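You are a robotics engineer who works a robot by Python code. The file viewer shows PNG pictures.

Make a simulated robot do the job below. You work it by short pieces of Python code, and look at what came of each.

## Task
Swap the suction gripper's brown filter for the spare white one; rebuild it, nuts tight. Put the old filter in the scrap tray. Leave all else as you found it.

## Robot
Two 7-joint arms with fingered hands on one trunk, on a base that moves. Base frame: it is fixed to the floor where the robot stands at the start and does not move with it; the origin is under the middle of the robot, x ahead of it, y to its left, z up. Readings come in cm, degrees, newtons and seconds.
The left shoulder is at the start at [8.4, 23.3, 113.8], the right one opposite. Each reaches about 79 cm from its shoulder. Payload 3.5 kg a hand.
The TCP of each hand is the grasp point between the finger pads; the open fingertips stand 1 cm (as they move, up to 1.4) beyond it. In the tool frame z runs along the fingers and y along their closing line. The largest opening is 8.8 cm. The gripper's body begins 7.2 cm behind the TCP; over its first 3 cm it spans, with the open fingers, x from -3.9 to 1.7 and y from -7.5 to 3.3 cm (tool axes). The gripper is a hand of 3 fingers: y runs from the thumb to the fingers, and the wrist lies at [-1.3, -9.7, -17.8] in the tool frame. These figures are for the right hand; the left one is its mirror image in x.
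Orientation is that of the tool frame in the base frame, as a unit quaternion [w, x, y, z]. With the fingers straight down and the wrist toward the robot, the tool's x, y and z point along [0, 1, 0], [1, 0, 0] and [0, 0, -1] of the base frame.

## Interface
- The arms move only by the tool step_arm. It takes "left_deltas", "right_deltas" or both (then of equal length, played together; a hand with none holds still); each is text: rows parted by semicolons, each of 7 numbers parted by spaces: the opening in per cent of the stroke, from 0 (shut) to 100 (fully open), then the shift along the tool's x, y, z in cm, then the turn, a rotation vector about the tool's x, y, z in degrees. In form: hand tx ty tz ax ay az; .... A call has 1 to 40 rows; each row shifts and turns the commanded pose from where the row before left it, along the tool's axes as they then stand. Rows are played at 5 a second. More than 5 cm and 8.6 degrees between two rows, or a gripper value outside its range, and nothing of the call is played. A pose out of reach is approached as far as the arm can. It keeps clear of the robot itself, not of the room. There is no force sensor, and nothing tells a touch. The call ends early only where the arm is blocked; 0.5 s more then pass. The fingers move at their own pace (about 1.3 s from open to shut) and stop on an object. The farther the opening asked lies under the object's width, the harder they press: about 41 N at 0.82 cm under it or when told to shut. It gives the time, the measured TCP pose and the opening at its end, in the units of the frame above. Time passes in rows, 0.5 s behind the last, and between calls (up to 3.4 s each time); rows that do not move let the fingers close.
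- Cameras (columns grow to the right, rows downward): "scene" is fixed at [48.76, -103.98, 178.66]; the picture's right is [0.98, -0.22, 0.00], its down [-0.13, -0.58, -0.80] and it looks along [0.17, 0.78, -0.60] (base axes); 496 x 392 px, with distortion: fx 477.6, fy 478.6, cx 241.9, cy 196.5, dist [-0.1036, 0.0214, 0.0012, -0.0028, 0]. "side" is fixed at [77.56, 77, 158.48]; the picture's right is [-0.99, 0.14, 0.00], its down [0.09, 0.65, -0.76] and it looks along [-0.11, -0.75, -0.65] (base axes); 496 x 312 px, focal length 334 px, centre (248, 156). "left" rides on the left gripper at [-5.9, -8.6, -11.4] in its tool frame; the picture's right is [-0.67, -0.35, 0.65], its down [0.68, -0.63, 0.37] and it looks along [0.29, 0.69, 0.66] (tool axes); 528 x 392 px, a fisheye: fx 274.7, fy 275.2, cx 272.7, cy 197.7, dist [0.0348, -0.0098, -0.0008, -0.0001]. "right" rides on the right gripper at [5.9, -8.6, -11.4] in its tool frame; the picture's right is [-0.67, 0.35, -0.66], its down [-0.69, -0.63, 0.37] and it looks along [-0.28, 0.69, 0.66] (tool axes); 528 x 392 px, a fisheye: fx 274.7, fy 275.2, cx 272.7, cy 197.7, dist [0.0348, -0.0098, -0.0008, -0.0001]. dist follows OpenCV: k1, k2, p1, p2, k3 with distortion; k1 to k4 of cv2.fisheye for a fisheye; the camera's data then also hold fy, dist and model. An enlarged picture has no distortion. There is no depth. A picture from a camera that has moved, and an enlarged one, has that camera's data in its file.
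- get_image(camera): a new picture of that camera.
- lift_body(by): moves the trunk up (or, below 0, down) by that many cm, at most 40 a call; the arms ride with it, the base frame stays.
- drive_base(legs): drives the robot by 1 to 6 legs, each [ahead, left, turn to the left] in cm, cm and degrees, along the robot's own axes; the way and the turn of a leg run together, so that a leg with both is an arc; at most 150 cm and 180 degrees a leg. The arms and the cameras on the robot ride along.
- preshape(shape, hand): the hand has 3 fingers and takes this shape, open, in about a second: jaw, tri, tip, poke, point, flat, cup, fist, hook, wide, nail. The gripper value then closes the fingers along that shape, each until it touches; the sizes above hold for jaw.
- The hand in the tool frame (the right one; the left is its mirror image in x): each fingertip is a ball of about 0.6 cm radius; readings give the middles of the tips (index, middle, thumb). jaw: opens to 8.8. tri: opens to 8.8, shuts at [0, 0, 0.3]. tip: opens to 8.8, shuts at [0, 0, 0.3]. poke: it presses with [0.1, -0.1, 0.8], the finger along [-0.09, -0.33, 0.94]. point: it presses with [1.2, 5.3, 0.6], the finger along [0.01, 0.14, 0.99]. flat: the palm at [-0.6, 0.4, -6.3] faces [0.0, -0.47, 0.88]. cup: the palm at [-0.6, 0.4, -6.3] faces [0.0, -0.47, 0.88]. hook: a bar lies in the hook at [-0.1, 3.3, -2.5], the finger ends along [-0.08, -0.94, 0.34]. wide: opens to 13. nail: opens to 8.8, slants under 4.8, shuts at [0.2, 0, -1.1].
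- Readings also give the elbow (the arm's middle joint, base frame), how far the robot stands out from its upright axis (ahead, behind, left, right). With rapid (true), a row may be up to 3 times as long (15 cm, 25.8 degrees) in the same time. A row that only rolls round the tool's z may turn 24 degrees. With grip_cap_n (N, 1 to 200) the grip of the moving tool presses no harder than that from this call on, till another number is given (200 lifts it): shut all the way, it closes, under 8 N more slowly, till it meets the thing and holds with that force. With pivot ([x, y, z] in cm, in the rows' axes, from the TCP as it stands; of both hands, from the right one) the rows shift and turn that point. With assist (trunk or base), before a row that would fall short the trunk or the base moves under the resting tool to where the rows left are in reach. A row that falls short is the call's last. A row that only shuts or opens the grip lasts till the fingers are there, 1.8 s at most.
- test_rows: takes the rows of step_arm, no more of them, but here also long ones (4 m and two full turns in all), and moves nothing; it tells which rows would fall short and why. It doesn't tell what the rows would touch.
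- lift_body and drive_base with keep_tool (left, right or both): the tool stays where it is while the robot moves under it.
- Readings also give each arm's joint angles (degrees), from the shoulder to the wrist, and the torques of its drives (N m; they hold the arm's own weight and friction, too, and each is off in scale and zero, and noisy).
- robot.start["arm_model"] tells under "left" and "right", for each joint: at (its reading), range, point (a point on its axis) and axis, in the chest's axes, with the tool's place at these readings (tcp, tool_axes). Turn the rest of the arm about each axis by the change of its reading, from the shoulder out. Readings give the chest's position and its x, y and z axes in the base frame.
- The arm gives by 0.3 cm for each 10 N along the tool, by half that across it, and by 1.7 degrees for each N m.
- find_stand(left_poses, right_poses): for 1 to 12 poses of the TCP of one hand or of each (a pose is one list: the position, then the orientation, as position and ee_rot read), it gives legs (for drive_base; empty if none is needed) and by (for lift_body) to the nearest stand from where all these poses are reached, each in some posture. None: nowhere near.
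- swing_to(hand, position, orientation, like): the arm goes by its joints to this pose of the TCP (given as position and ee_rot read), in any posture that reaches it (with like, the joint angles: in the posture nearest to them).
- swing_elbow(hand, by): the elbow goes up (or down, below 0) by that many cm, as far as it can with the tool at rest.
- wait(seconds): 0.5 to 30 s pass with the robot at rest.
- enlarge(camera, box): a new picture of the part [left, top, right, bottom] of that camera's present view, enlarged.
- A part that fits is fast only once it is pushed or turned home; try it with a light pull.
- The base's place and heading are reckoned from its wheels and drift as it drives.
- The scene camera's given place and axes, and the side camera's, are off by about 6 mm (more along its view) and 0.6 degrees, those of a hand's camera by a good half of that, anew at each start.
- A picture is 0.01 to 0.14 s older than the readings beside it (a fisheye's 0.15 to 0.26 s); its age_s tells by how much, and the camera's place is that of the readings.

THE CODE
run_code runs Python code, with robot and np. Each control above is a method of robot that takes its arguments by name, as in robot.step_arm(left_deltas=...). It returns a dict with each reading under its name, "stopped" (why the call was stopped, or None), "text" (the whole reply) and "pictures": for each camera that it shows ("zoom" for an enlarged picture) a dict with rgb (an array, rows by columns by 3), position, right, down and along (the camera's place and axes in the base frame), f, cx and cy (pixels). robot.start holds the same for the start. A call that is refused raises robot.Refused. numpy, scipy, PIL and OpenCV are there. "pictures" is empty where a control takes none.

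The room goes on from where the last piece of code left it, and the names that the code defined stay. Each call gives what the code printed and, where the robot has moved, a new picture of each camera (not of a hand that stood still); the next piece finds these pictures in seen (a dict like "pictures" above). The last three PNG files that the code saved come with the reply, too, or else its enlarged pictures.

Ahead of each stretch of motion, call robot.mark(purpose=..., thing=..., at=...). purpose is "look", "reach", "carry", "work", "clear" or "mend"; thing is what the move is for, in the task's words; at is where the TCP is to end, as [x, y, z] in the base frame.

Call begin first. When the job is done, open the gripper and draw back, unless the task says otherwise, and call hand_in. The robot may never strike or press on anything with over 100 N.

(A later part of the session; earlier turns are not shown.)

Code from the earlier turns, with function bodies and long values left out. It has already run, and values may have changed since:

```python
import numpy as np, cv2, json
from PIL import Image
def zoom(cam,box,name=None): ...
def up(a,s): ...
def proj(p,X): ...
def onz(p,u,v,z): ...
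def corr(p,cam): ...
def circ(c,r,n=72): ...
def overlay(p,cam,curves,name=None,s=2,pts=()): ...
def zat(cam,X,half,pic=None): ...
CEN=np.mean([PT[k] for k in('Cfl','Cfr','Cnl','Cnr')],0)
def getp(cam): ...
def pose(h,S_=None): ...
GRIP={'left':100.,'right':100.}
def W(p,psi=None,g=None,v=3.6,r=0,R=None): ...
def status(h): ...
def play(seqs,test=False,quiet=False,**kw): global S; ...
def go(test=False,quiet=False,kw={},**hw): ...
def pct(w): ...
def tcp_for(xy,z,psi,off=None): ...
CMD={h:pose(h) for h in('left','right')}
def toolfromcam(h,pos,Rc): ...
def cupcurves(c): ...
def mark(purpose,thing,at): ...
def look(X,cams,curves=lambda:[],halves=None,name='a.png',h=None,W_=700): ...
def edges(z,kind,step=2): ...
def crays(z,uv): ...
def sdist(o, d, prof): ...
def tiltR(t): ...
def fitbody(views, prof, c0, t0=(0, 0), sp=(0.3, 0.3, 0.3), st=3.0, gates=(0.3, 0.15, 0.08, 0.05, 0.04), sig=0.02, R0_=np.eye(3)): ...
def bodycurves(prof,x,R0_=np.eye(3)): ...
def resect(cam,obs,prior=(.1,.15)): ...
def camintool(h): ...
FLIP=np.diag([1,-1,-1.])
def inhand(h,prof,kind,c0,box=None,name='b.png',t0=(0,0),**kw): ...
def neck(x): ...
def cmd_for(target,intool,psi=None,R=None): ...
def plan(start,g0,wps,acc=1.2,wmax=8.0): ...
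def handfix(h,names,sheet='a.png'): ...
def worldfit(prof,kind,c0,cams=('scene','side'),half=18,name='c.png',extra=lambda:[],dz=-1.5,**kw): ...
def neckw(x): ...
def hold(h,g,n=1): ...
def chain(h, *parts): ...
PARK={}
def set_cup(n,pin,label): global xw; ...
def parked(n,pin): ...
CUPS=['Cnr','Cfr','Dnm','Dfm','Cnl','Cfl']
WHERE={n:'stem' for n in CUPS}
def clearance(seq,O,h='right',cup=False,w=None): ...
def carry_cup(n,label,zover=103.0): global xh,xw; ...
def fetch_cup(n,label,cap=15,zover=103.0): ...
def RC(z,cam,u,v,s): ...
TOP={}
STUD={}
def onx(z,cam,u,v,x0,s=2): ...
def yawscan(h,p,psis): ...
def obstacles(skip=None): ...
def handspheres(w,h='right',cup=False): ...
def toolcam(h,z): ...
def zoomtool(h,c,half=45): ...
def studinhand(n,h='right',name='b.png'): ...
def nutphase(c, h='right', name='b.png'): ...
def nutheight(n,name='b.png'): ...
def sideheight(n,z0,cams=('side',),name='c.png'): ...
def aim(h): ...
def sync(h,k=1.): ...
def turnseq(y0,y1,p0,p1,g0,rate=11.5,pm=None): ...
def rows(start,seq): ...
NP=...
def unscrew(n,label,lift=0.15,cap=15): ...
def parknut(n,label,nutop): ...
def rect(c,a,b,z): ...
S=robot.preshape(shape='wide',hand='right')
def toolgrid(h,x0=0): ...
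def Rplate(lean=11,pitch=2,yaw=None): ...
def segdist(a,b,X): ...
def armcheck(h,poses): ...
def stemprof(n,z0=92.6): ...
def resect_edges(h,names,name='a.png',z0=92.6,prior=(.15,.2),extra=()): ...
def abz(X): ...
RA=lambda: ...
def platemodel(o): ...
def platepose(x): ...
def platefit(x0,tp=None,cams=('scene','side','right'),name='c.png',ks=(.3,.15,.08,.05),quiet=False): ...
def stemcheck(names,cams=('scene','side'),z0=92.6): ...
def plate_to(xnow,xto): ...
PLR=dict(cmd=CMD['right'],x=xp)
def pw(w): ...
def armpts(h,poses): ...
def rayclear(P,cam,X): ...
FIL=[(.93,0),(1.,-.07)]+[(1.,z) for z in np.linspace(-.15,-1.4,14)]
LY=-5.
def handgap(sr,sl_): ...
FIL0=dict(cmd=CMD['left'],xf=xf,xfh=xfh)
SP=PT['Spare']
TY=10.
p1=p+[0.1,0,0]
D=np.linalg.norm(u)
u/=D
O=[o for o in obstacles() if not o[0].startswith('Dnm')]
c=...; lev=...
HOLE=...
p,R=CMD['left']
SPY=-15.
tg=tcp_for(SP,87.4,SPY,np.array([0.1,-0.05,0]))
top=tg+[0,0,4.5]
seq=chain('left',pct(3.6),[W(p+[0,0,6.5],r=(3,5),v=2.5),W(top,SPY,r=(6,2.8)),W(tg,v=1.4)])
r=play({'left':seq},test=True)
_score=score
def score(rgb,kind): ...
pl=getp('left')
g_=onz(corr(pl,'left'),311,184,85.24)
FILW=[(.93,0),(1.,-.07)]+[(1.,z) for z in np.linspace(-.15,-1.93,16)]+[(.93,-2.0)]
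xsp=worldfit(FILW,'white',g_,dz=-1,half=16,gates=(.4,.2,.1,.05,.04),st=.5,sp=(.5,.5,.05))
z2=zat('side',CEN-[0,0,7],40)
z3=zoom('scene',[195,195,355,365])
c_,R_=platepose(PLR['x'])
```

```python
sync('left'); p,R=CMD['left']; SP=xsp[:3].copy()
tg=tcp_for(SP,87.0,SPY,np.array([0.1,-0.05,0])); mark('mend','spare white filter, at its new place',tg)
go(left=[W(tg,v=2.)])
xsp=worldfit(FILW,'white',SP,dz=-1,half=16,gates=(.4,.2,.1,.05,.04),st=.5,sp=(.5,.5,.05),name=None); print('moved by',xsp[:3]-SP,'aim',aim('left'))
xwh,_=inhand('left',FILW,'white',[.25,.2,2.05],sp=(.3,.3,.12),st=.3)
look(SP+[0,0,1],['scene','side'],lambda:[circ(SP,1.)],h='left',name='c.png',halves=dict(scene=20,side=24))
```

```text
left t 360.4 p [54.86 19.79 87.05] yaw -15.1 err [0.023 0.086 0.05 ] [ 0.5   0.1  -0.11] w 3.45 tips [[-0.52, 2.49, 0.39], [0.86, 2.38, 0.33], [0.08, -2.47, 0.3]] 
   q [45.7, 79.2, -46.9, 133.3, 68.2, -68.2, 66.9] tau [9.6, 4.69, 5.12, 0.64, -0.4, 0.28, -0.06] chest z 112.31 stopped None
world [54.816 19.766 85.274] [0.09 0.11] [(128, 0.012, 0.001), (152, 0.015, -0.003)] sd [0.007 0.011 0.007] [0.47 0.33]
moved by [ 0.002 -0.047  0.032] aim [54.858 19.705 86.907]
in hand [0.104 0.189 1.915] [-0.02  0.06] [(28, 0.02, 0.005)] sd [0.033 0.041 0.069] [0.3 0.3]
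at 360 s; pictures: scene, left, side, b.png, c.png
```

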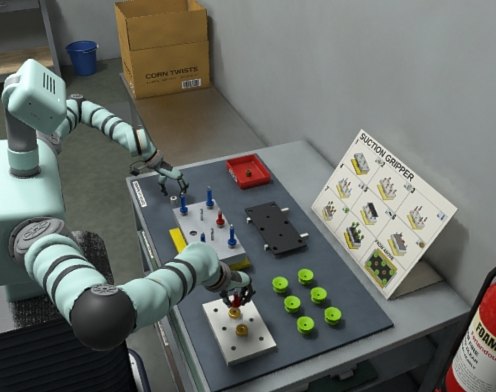

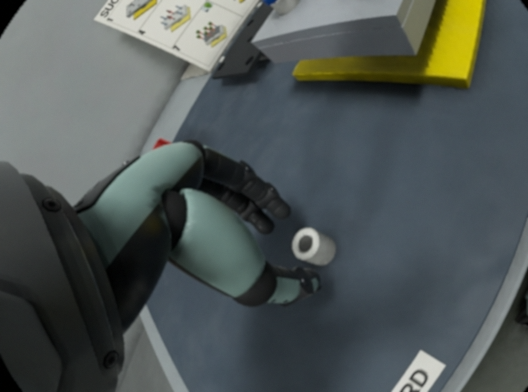

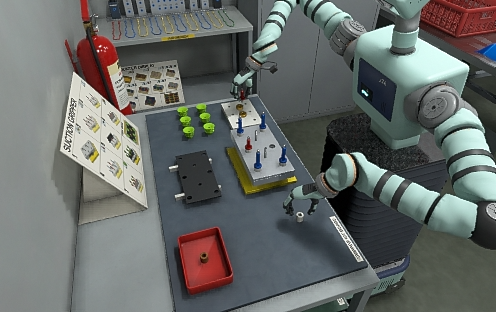

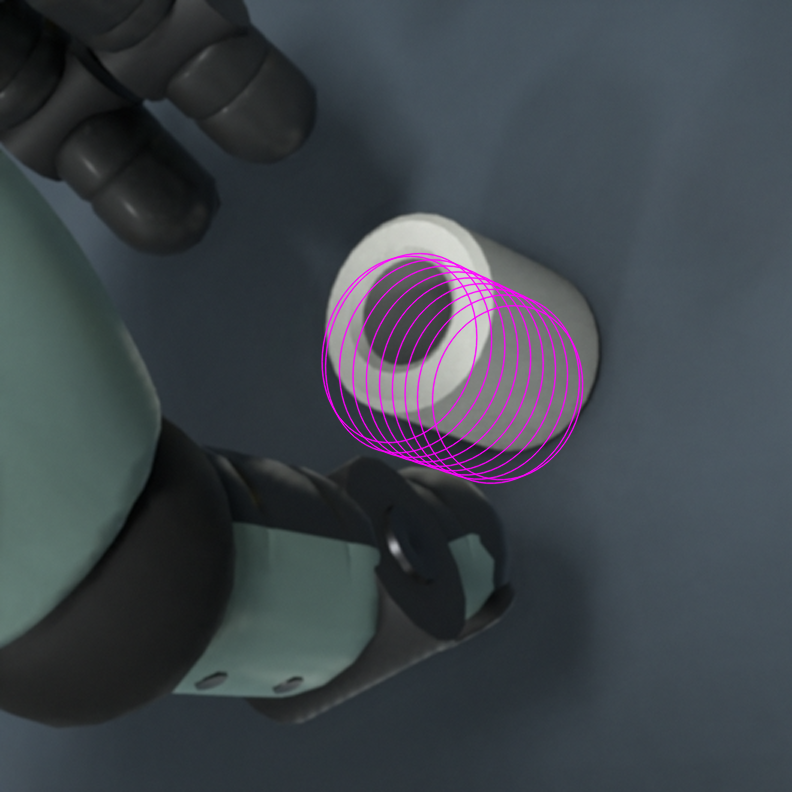

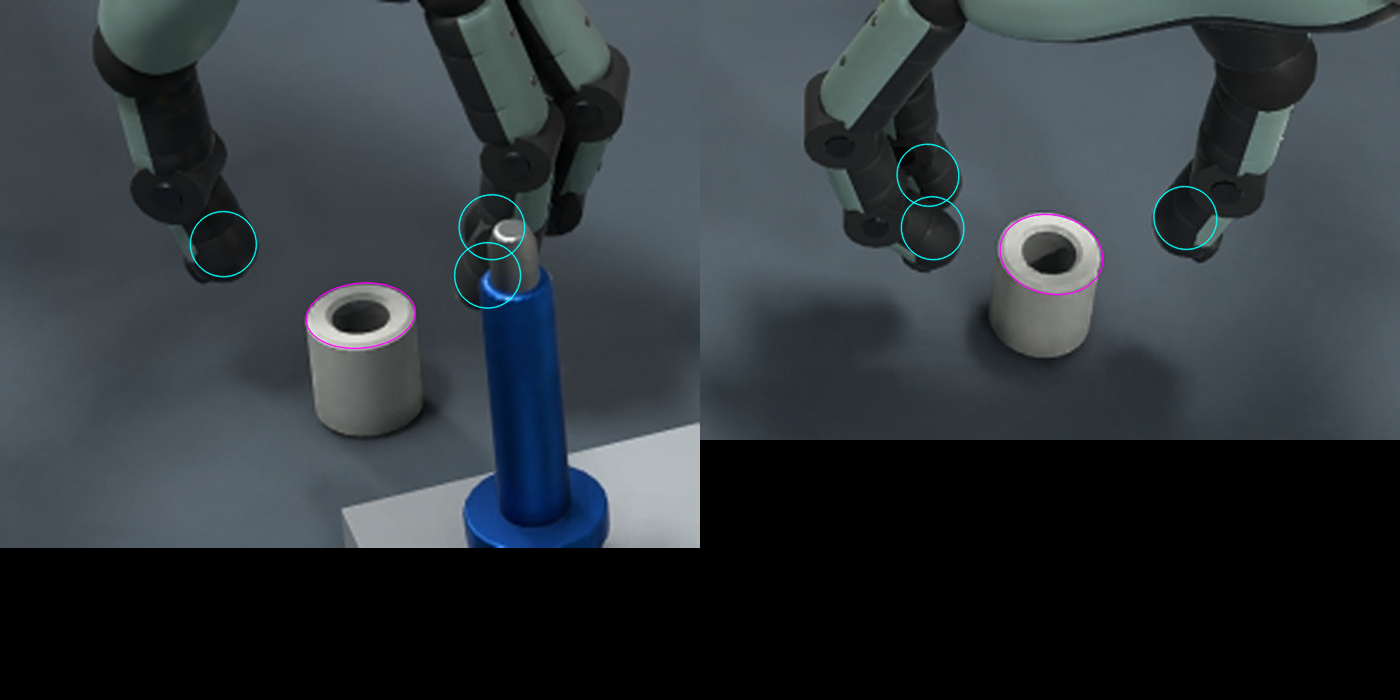

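```python
import inspect
status('left'); print(CMD['left'][0],GRIP)
xs=worldfit(FILW,'white',[54.816,19.77,85.25],dz=-1,name='c.png')
xl,z=inhand('left',FILW,'white',[-.2,.3,1.9],name='b.png')
look(np.array([54.816,19.77,85.25]),['scene','side'],h='left',name='a.png')
```

```text
left t 360.4 p [54.86 19.79 87.05] yaw -15.1 err [0.023 0.086 0.05 ] [ 0.5   0.1  -0.11] w 3.45 tips [[-0.52, 2.49, 0.39], [0.86, 2.38, 0.33], [0.08, -2.47, 0.3]] 
   q [45.7, 79.2, -46.9, 133.3, 68.2, -68.2, 66.9] tau [9.6, 4.69, 5.12, 0.64, -0.4, 0.28, -0.06] chest z 112.31 stopped None
[54.837 19.704 87.   ] {'left': 40.90909090909091, 'right': 0.0}
world [54.814 19.763 85.283] [0.42 0.21] [(116, 0.011, 0.0), (139, 0.018, -0.006)] sd [0.01  0.025 0.008] [1.43 0.53]
in hand [-0.246  0.318  1.666] [1.78 1.53] [(235, 0.013, -0.001)] sd [0.047 0.073 0.075] [1.71 1.21]
at 360 s; pictures: c.png, b.png, a.png
```

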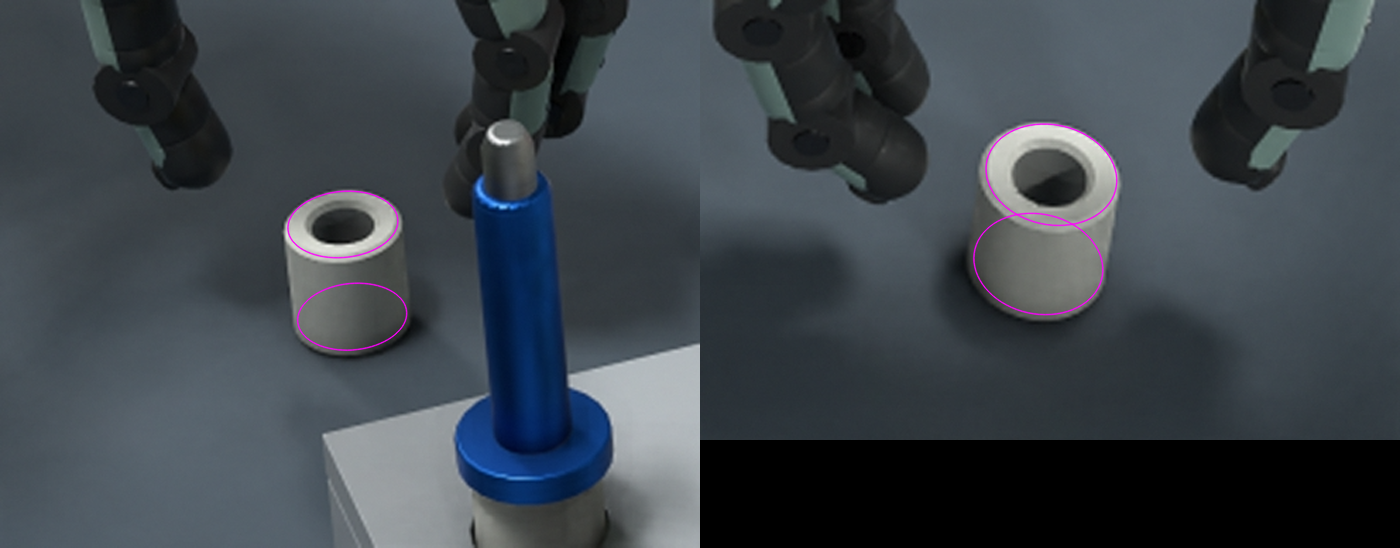

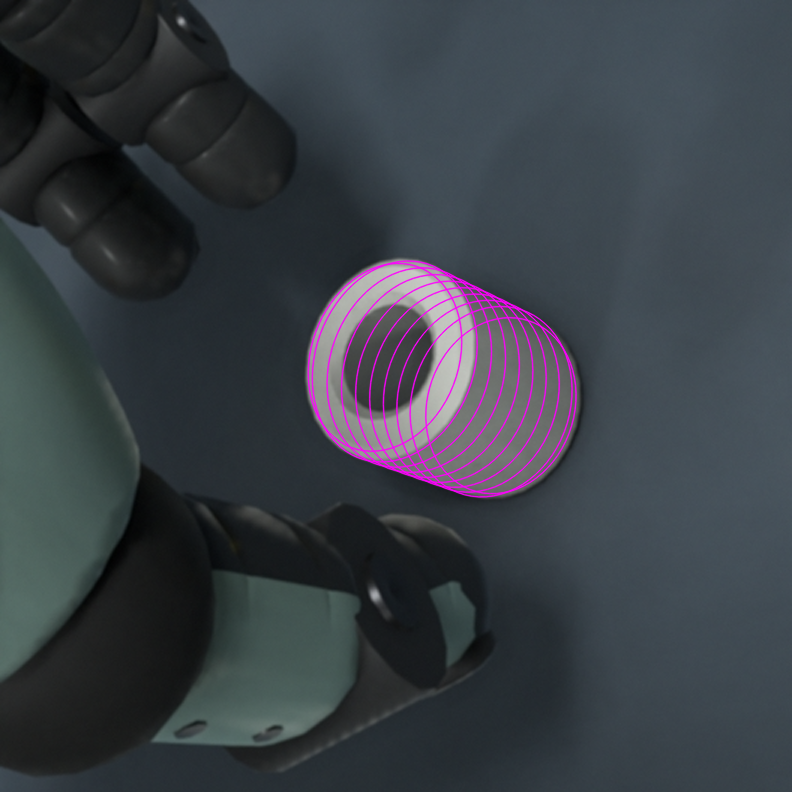

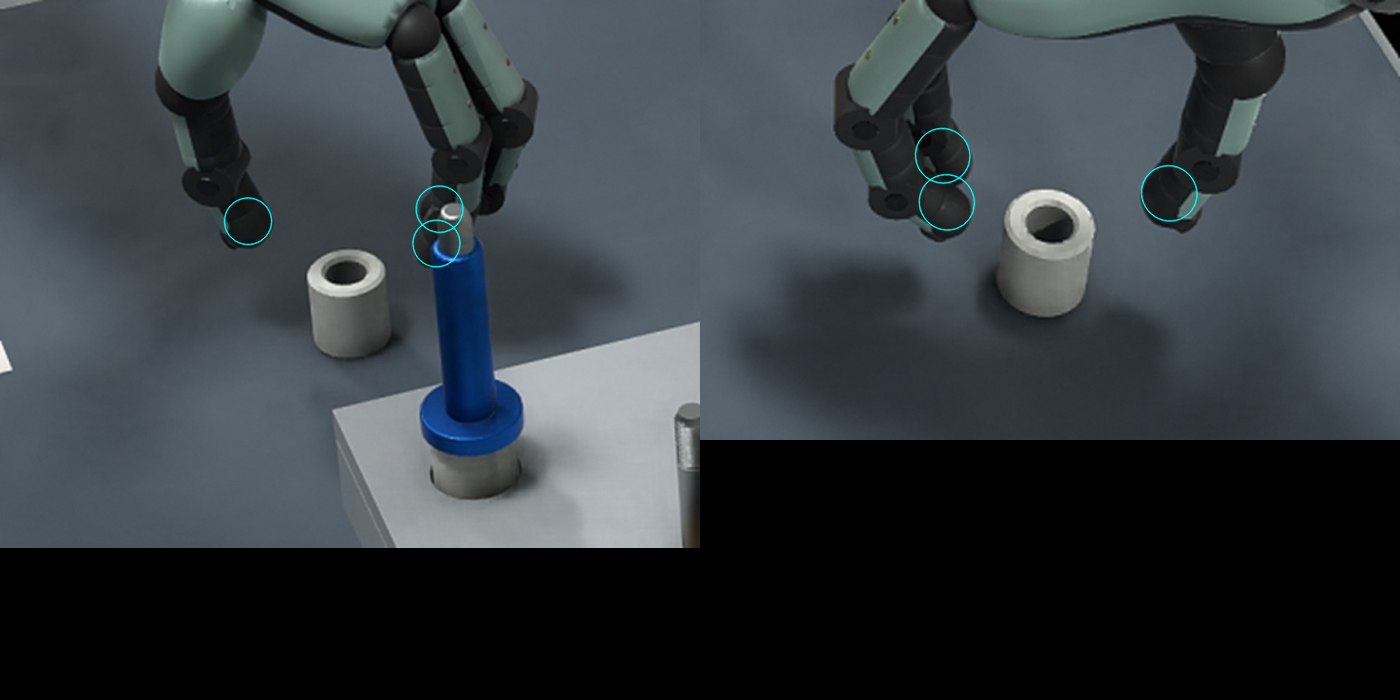

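```python
p=CMD['left'][0]; tg=np.array([p[0]+0.03,p[1]-0.36,85.17])
mark('reach','spare white filter',tg)
go(left=[W([tg[0],tg[1],86.3],v=1.,r=.5),W(tg,v=.9)])
xl,z=inhand('left',FILW,'white',[.15,.3,.1],name='b.png')
xs=worldfit(FILW,'white',[54.816,19.77,85.25],dz=-1,name='c.png')
look(np.array([54.816,19.77,85.25]),['scene','side'],h='left',name='a.png',halves=dict(scene=18,side=18))
```

```text
left t 361.4 p [54.76 19.33 85.1 ] yaw -15.1 err [-0.107 -0.014 -0.07 ] [ 0.41  0.03 -0.11] w 3.45 tips [[-0.52, 2.49, 0.39], [0.86, 2.38, 0.33], [0.08, -2.47, 0.3]] 
   q [43.8, 76.7, -48.0, 132.4, 64.3, -67.9, 67.4] tau [9.4, 5.05, 5.24, 0.99, -0.4, 0.28, -0.14] chest z 112.31 stopped None
in hand [ 0.355 -0.19  -0.15 ] [2.32 0.57] [(204, 0.013, -0.001)] sd [0.051 0.07  0.062] [1.97 1.39]
world [54.829 19.76  85.279] [1.02 0.89] [(78, 0.011, 0.003), (97, 0.019, -0.008)] sd [0.011 0.027 0.007] [1.53 0.59]
at 361 s; pictures: scene, left, side, b.png, c.png, a.png
```

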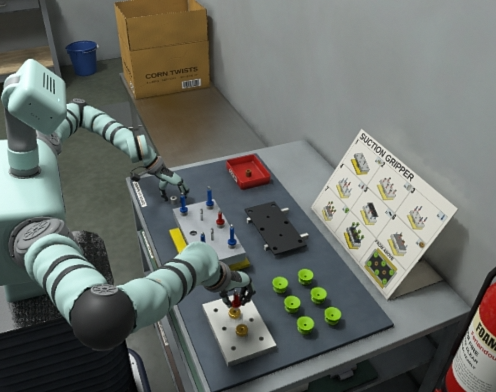

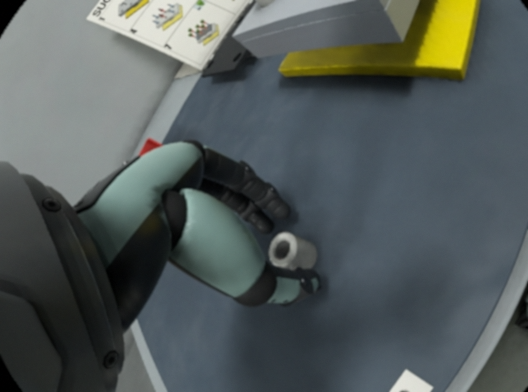

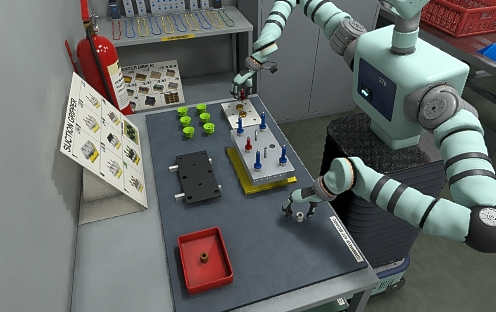

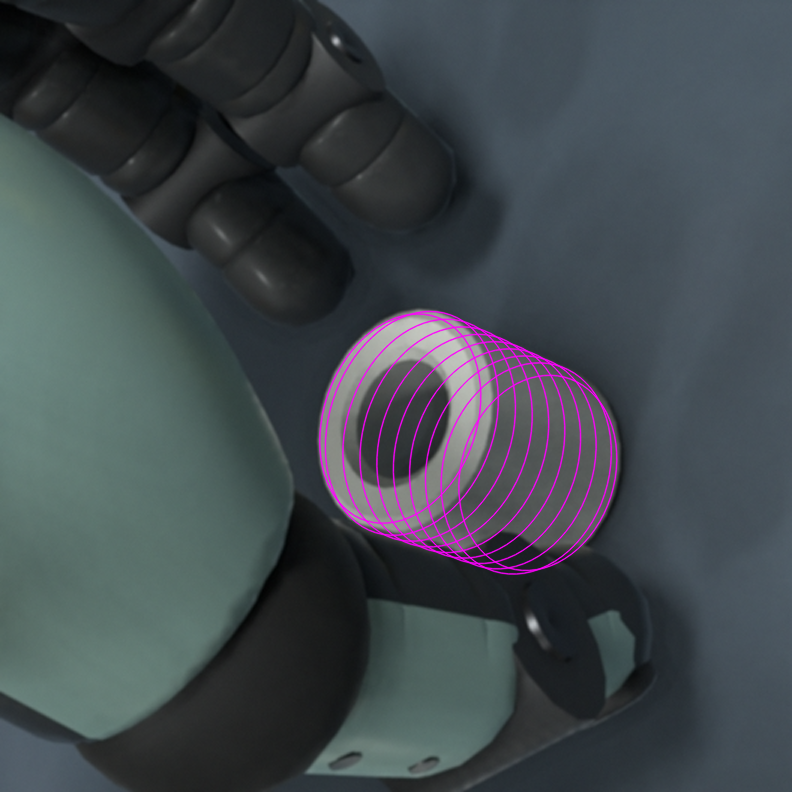

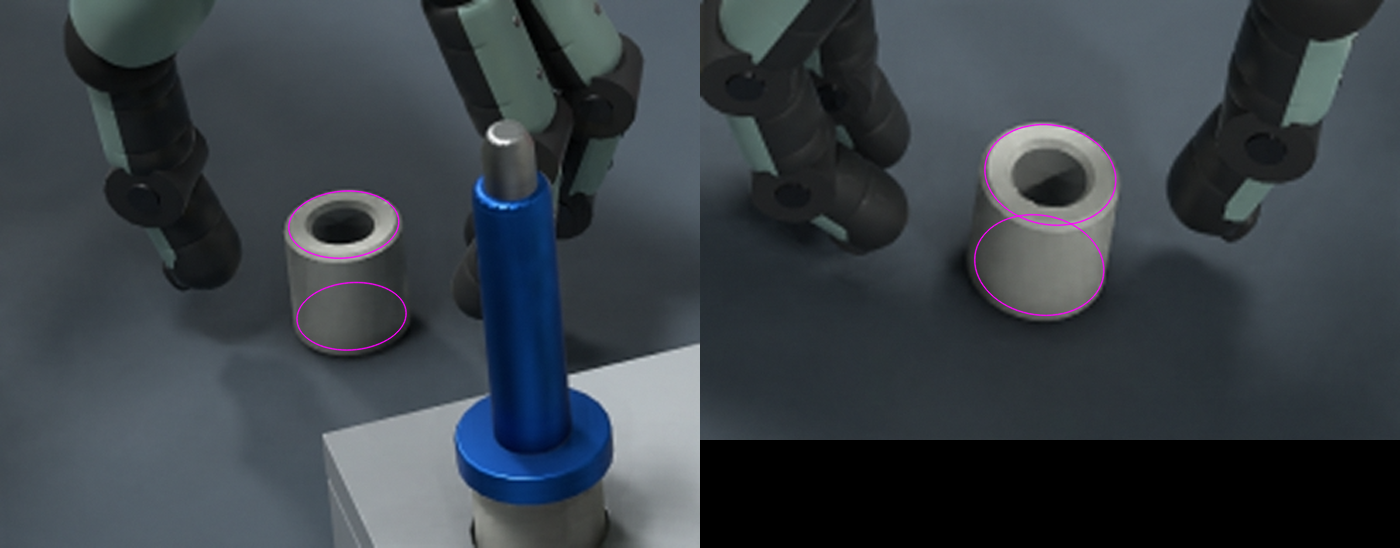

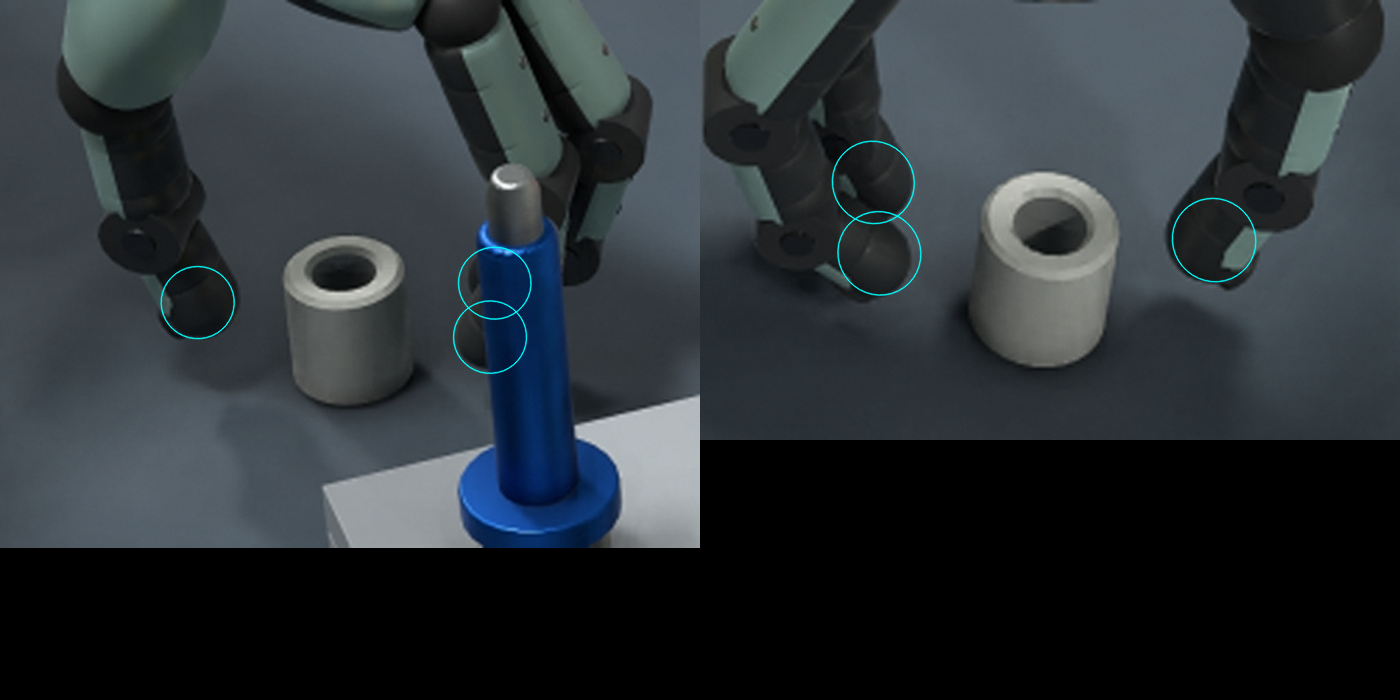

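```python
play({'left':hold('left',0.)},grip_cap_n=9)
xl,z=inhand('left',FILW,'white',[.3,0,0],name='b.png')
xs=worldfit(FILW,'white',[54.816,19.77,85.25],dz=-1,name='c.png')
print(FIL0,HOLE)
print({k:np.round(v,2) for k,v in TOP.items()})
```

```text
left t 363.3 p [54.97 19.33 85.16] yaw -15.1 err [ 0.103 -0.014 -0.01 ] [ 0.41  0.03 -0.11] w 0.99 tips [[-0.56, 0.63, 0.33], [0.89, 1.36, 0.23], [-0.03, -1.28, 0.22]] 
   q [43.9, 76.6, -48.0, 132.2, 64.3, -67.9, 67.3] tau [10.42, 4.69, 5.03, 0.95, -0.3, 0.15, -0.11] chest z 112.31 stopped None
in hand [ 0.563 -0.362 -0.57 ] [1.39 2.88] [(90, 0.01, -0.0)] sd [0.054 0.079 0.077] [2.   1.47]
world [55.1   20.083 85.207] [-0.87  3.28] [(37, 0.017, -0.005), (111, 0.015, 0.004)] sd [0.013 0.026 0.008] [1.3  0.61]
{'cmd': (array([58.085, -4.643, 91.92 ]), array([[ 0.087,  0.996,  0.   ],
       [ 0.996, -0.087,  0.   ],
       [ 0.   ,  0.   , -1.   ]])), 'xf': array([57.936, -4.612, 92.026, -0.034,  0.021]), 'xfh': array([ 0.041,  0.039,  0.155, -0.009,  0.011])} [58.045 -4.621 90.6  ]
{'Cnl': array([56.57,  4.28, 98.21]), 'Cfl': array([64.46,  5.56, 98.22]), 'Dnm': array([58.04, -4.62, 96.42]), 'Dfm': array([65.92, -3.31, 96.42]), 'Cnr': array([ 59.47, -13.47,  98.2 ]), 'Cfr': array([ 67.35, -12.16,  98.19])}
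at 363 s; pictures: scene, left, side, b.png, c.png
```

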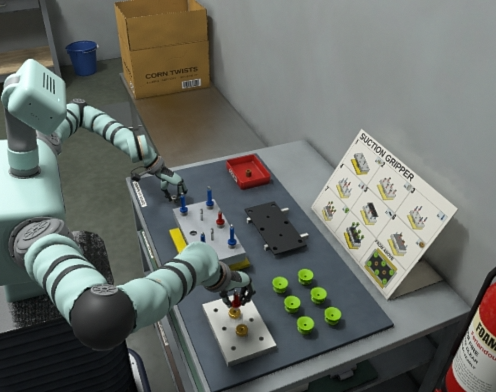

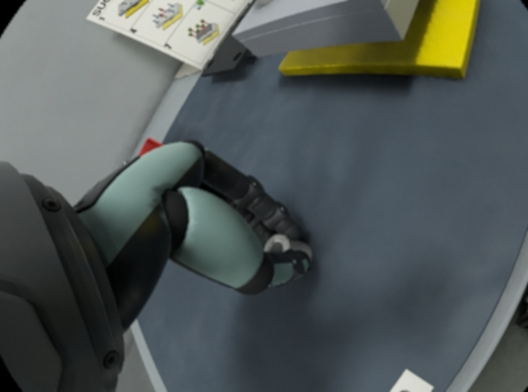

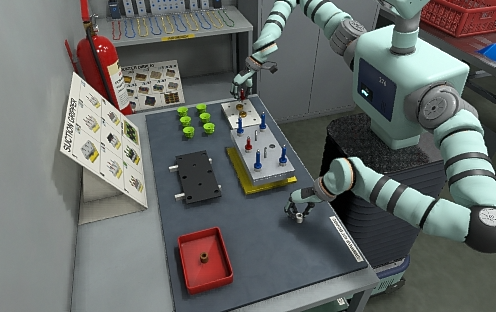

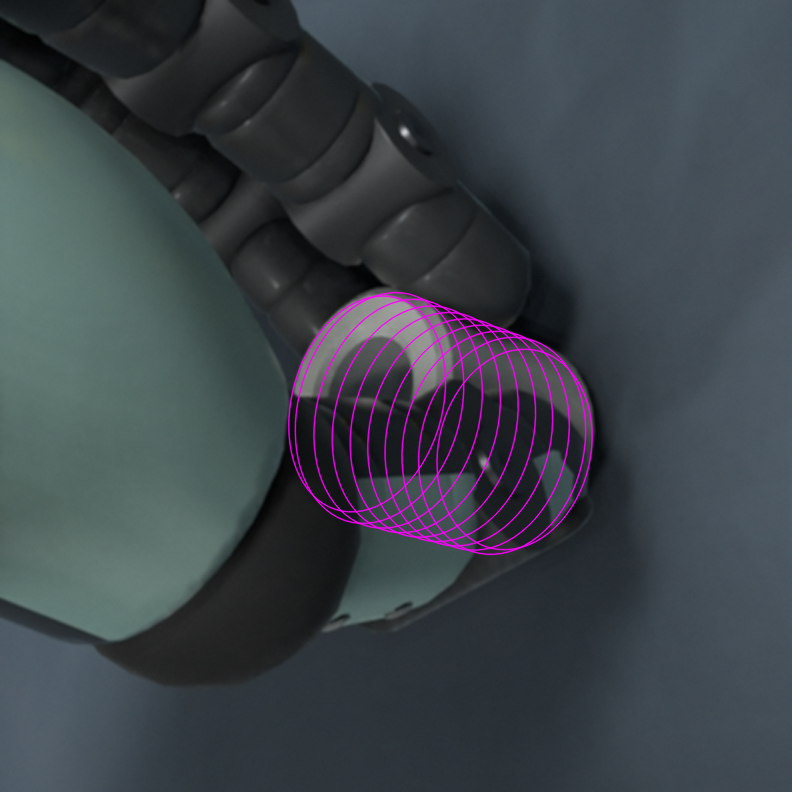

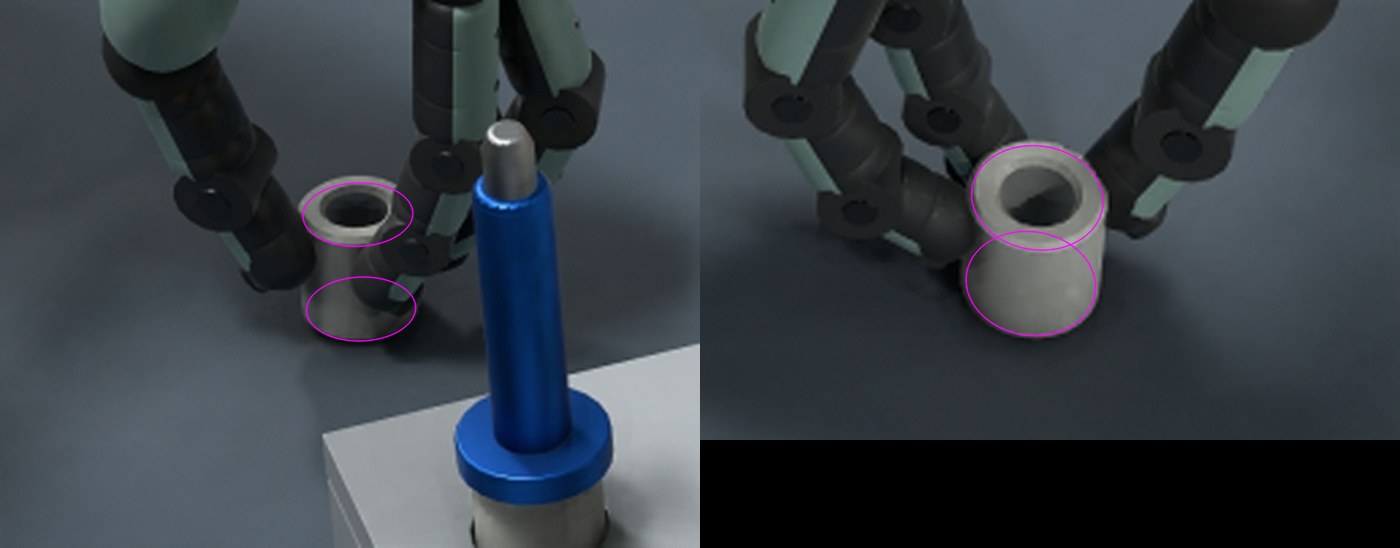

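```python
p,R=CMD['left']; tg=p+R@np.array([0.72,-0.05,0])
mark('mend','spare white filter: centre the pinch',tg)
play({'left':chain('left',pct(3.2),[W(tg,v=.6)])})
xl,z=inhand('left',FILW,'white',[.1,0,-.1],name='b.png')
xs=worldfit(FILW,'white',[55.1,20.1,85.27],dz=-1,name='c.png')
pp,RR=pose('left'); print('by reading',RR.T@(xs[:3]-pp),'by cmd',R.T@(xs[:3]-CMD['left'][0]))
```

```text
left t 365.2 p [55.04 20.14 85.24] yaw -15.1 err [0.035 0.088 0.07 ] [ 0.41  0.03 -0.11] w 3.05 tips [[-0.46, 2.19, 0.35], [0.93, 2.16, 0.32], [0.09, -2.31, 0.34]] 
   q [43.4, 77.8, -47.6, 131.7, 64.6, -66.1, 65.7] tau [9.41, 5.21, 5.26, 0.64, -0.33, 0.26, -0.13] chest z 112.31 stopped None
in hand [ 0.432  0.115 -0.012] [-2.12  1.3 ] [(69, 0.02, 0.001)] sd [0.068 0.079 0.086] [2.03 1.89]
world [55.044 20.27  85.274] [0.09 0.65] [(80, 0.011, 0.003), (99, 0.015, -0.008)] sd [0.011 0.025 0.007] [1.43 0.59]
by reading [ 0.127 -0.03  -0.033] by cmd [ 0.221 -0.018 -0.104]
at 365 s; pictures: scene, left, side, b.png, c.png
```

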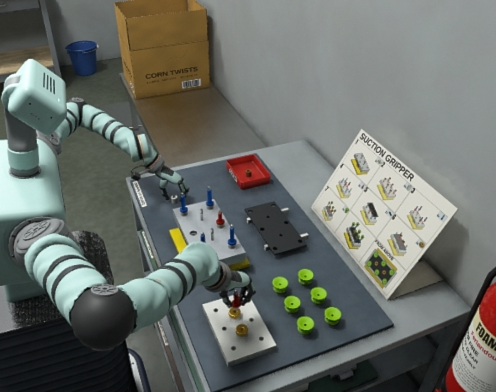

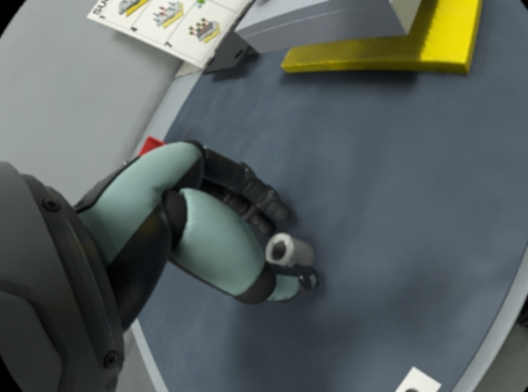

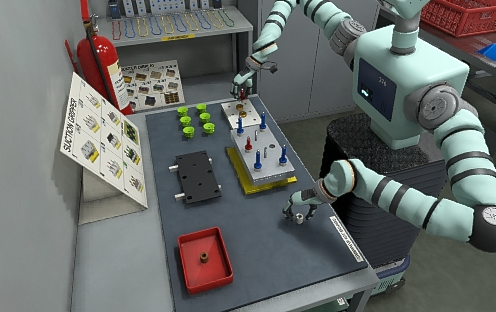

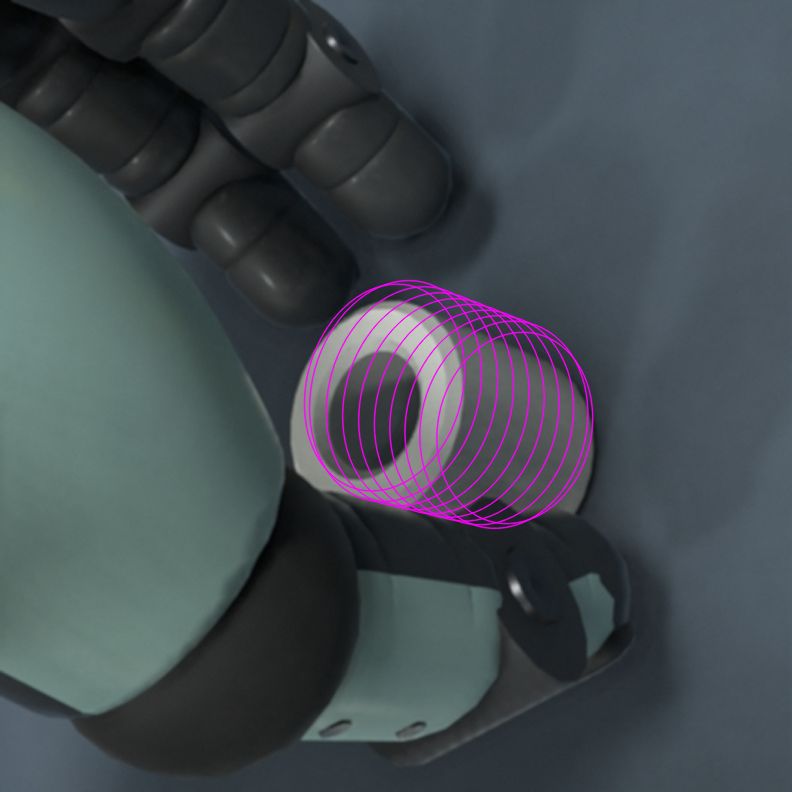

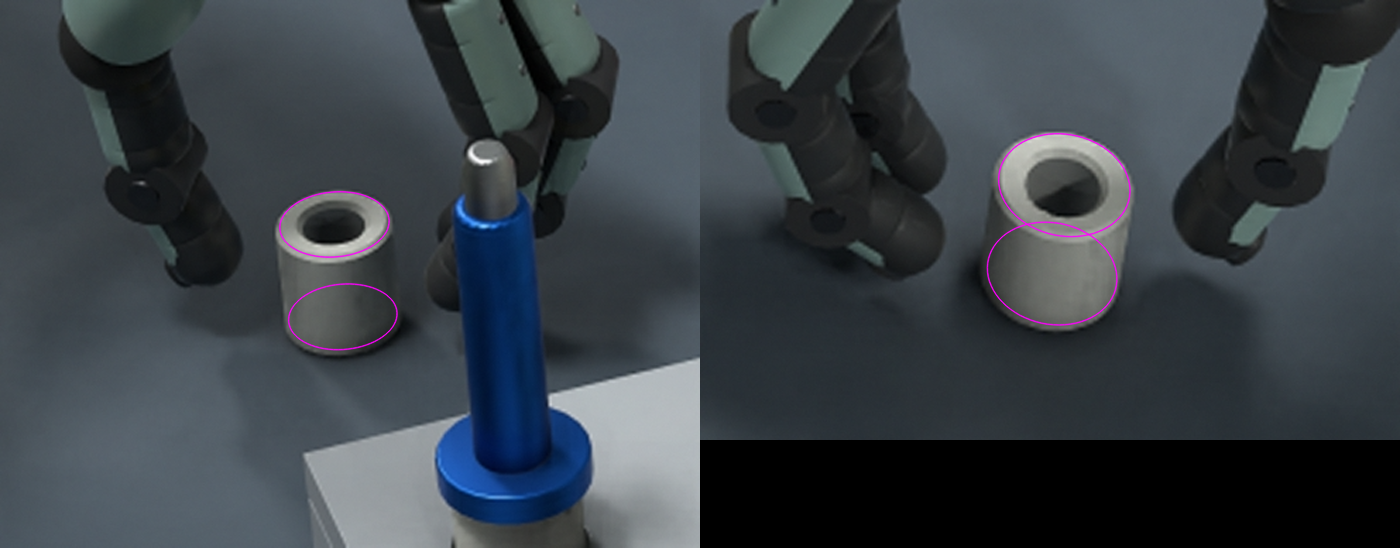

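```python
def inhand_ms(h,prof,kind,c0,name='b.png',span=.5,sp=(.3,.3,.3),st=1.5,half=60):
    o,Rc=camintool(h); z=zoomtool(h,c0,half); uv,n=edges(z,kind); D=crays(z,uv)@Rc.T; best=None
    for dx in np.linspace(-span,span,7):
        for dy in np.linspace(-span,span,7):
            c=np.array(c0)+[dx,dy,0]; r=sdist(FLIP.T@(o-c),D@FLIP,prof); s=np.exp(-(r/.06)**2).sum()
            if best is None or s>best[0]: best=(s,c)
    x,info,sd=fitbody([(o,D)],prof,best[1],(0,0),R0_=FLIP,sp=sp,st=st,gates=(.15,.08,.05,.04))
    q=toolcam(h,z); im=up(z['rgb'],1.5).copy()
    for c in bodycurves([prof[0],prof[-1]],x,FLIP): cv2.polylines(im,[np.round(((proj(q,c)+.5)*1.5-.5)*16).astype(np.int32)],False,(255,0,255),1,cv2.LINE_AA,4)
    for t in S[h+'_fingertips']:
        t=np.array(t); d=(t-o)/np.linalg.norm(t-o); a=np.cross(d,[0,0,1.]); a/=np.linalg.norm(a); b=np.cross(d,a); th=np.linspace(0,2*np.pi,40)
        cv2.polylines(im,[np.round(((proj(q,t+.6*(np.cos(th)[:,None]*a+np.sin(th)[:,None]*b))+.5)*1.5-.5)*16).astype(np.int32)],False,(0,255,255),1,cv2.LINE_AA,4)
    if name: Image.fromarray(im).save(name)
    print('in hand',x[:3],np.degrees(x[3:]).round(2),info,'sd',sd[:3],np.degrees(sd[3:]).round(2)); return x
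xl=inhand_ms('left',FILW,'white',[.4,-.1,-.1])
xl=inhand_ms('left',FILW,'white',[.4,-.1,-.1],sp=(.3,.3,.02),st=.5,name=None)
look(np.array([55.04,20.27,85.25]),['scene','side'],h='left',name='a.png',halves=dict(scene=16,side=16))
```

```text
in hand [ 0.441 -0.301 -0.403] [0.38 0.4 ] [(166, 0.008, 0.0)] sd [0.037 0.055 0.057] [1.19 0.91]
in hand [ 0.6   -0.045 -0.103] [-0.1   0.17] [(127, 0.009, 0.0)] sd [0.015 0.02  0.02 ] [0.46 0.42]
at 365 s; pictures: b.png, a.png
```

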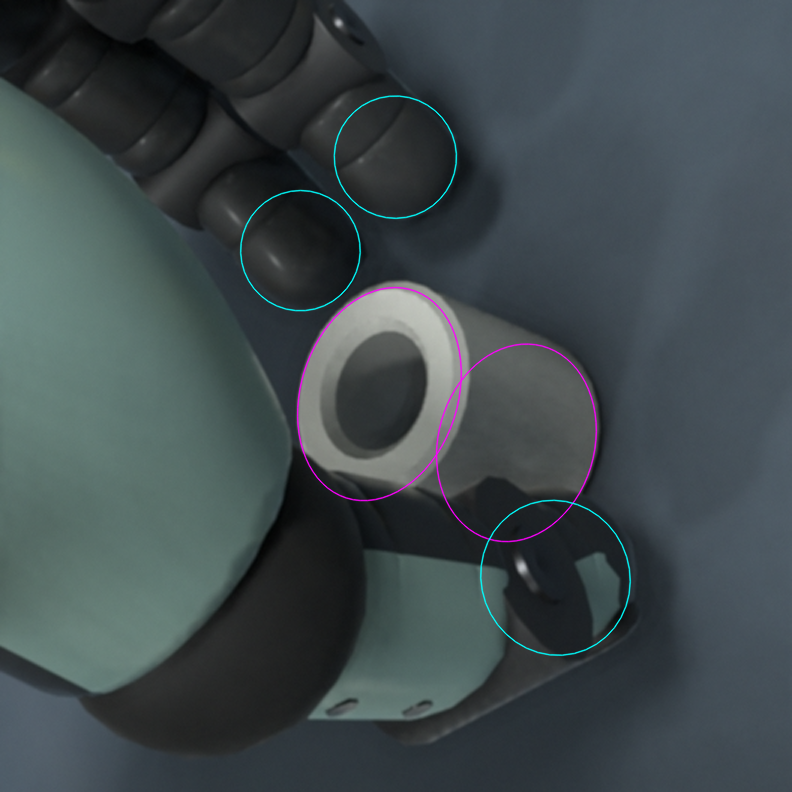

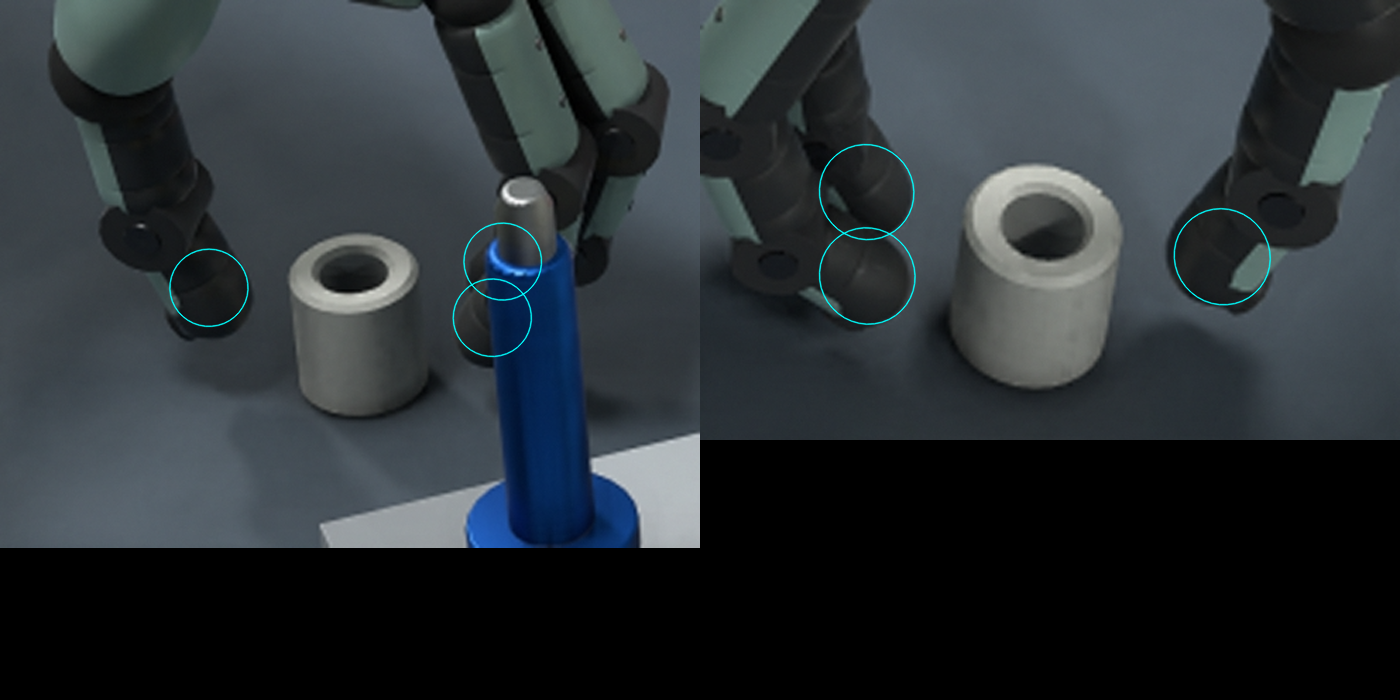

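```python
p,R=CMD['left']; tg=p+R@np.array([0.45,-0.05,0.03])
mark('mend','spare white filter: centre the pinch',tg)
go(left=[W(tg,v=.6)])
xl=inhand_ms('left',FILW,'white',[.1,-.1,-.1])
xl=inhand_ms('left',FILW,'white',[.1,-.1,-.1],sp=(.3,.3,.02),st=.5,name=None)
look(np.array([55.04,20.27,85.25]),['scene','side'],h='left',name='a.png',halves=dict(scene=16,side=16))
```

```text
left t 365.7 p [55.03 20.55 85.09] yaw -15.3 err [-0.043  0.05  -0.05 ] [ 0.41  0.03 -0.27] w 3.05 tips [[-0.46, 2.19, 0.35], [0.93, 2.16, 0.32], [0.09, -2.31, 0.34]] 
   q [43.0, 78.6, -47.4, 131.1, 64.9, -64.8, 64.4] tau [9.43, 5.23, 5.28, 0.72, -0.28, 0.25, -0.06] chest z 112.31 stopped None
in hand [-0.041 -0.076 -0.266] [ 0.98 -0.07] [(238, 0.015, -0.002)] sd [0.038 0.053 0.056] [1.2  0.95]
in hand [ 0.057  0.062 -0.099] [-0.04  0.11] [(191, 0.01, -0.001)] sd [0.014 0.019 0.019] [0.46 0.41]
at 366 s; pictures: scene, left, side, b.png, a.png
```

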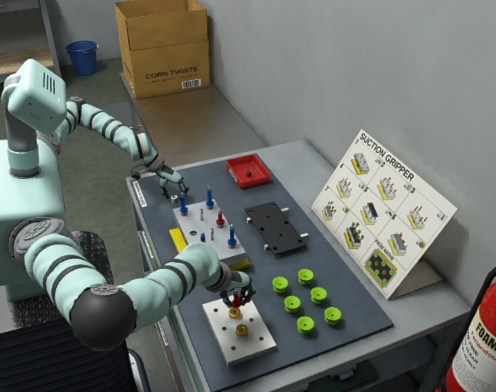

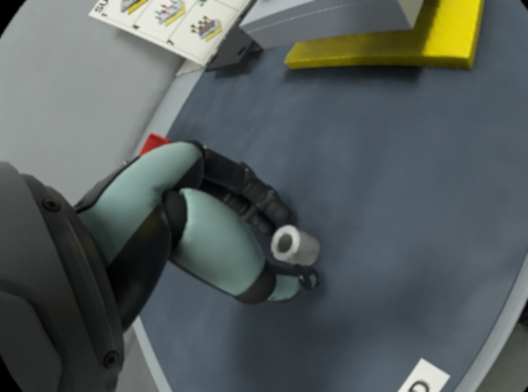

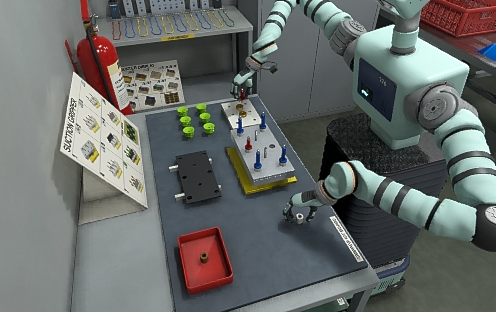

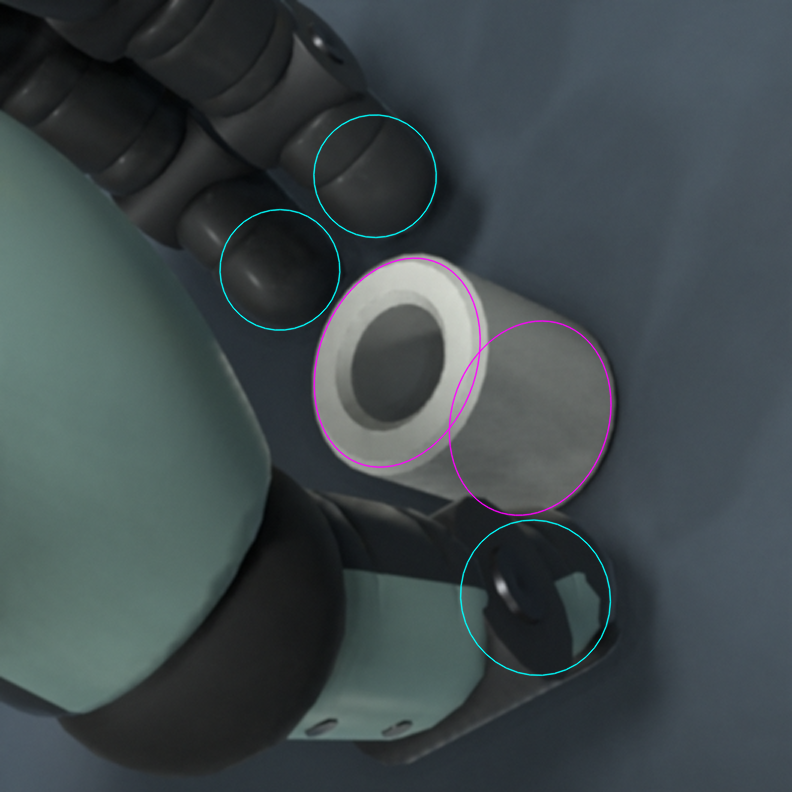

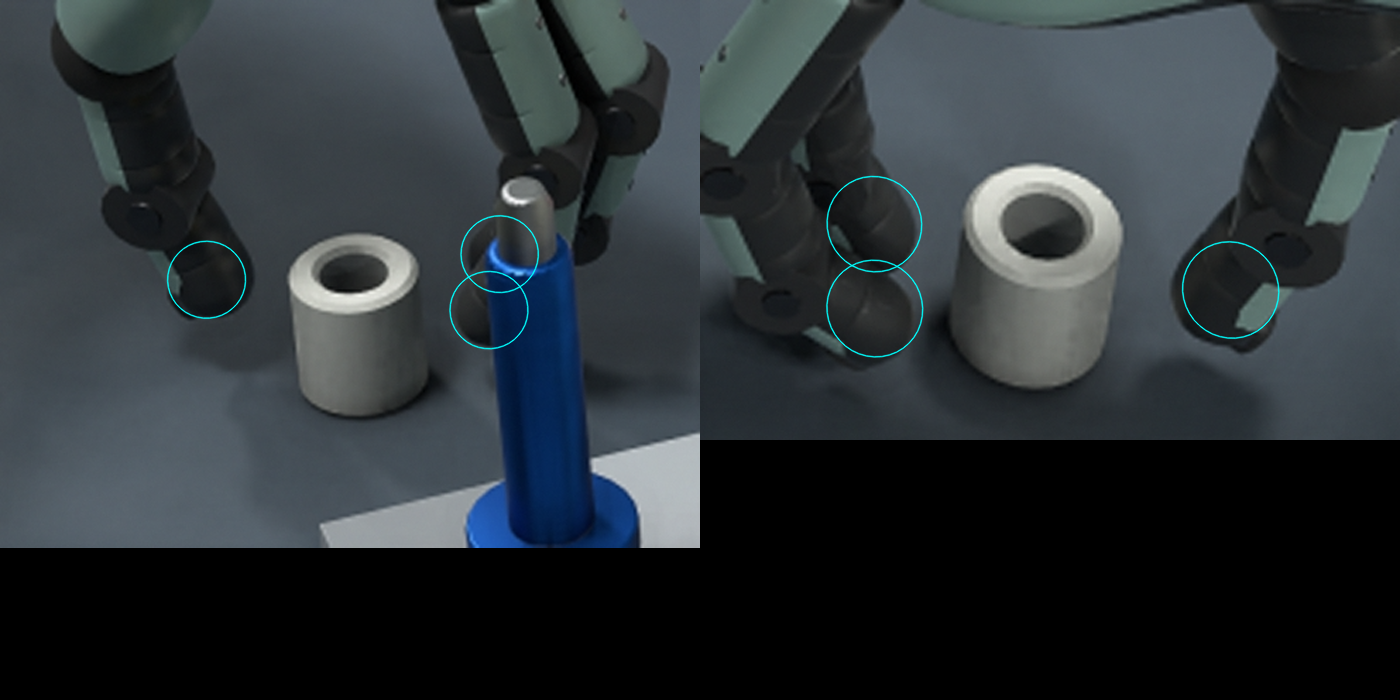

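```python
mark('reach','spare white filter',CMD['left'][0])
play({'left':hold('left',0.)},grip_cap_n=9)
xl=inhand_ms('left',FILW,'white',[.1,0,-.1],sp=(.3,.3,.05),st=2.)
xs=worldfit(FILW,'white',[55.04,20.27,85.27],dz=-1,name='c.png')
print(WHERE); print(CMD['left'][0],CMD['right'][0])
```

```text
left t 367.0 p [55.04 20.55 85.1 ] yaw -15.1 err [-0.033  0.05  -0.04 ] [ 0.41  0.03 -0.11] w 0.92 tips [[-0.49, 1.36, 0.43], [0.84, 0.39, 0.42], [-0.03, -1.61, 0.26]] 
   q [43.0, 78.6, -47.4, 131.1, 64.9, -64.9, 64.4] tau [9.33, 5.05, 5.11, 1.07, -0.3, 0.24, -0.11] chest z 112.31 stopped None
in hand [-0.351 -0.056 -0.167] [2.13 1.08] [(209, 0.014, 0.007)] sd [0.028 0.046 0.04 ] [1.43 0.92]
world [54.861 20.244 85.292] [ 0.62 -0.18] [(79, 0.009, -0.0), (75, 0.013, -0.002)] sd [0.01  0.023 0.007] [1.31 0.55]
{'Cnr': 'pin', 'Cfr': 'pin', 'Dnm': 'pin', 'Dfm': 'pin', 'Cnl': 'pin', 'Cfl': 'pin'}
[55.073 20.5   85.14 ] [ 64.  -33.   92.5]
at 367 s; pictures: scene, left, side, b.png, c.png
```

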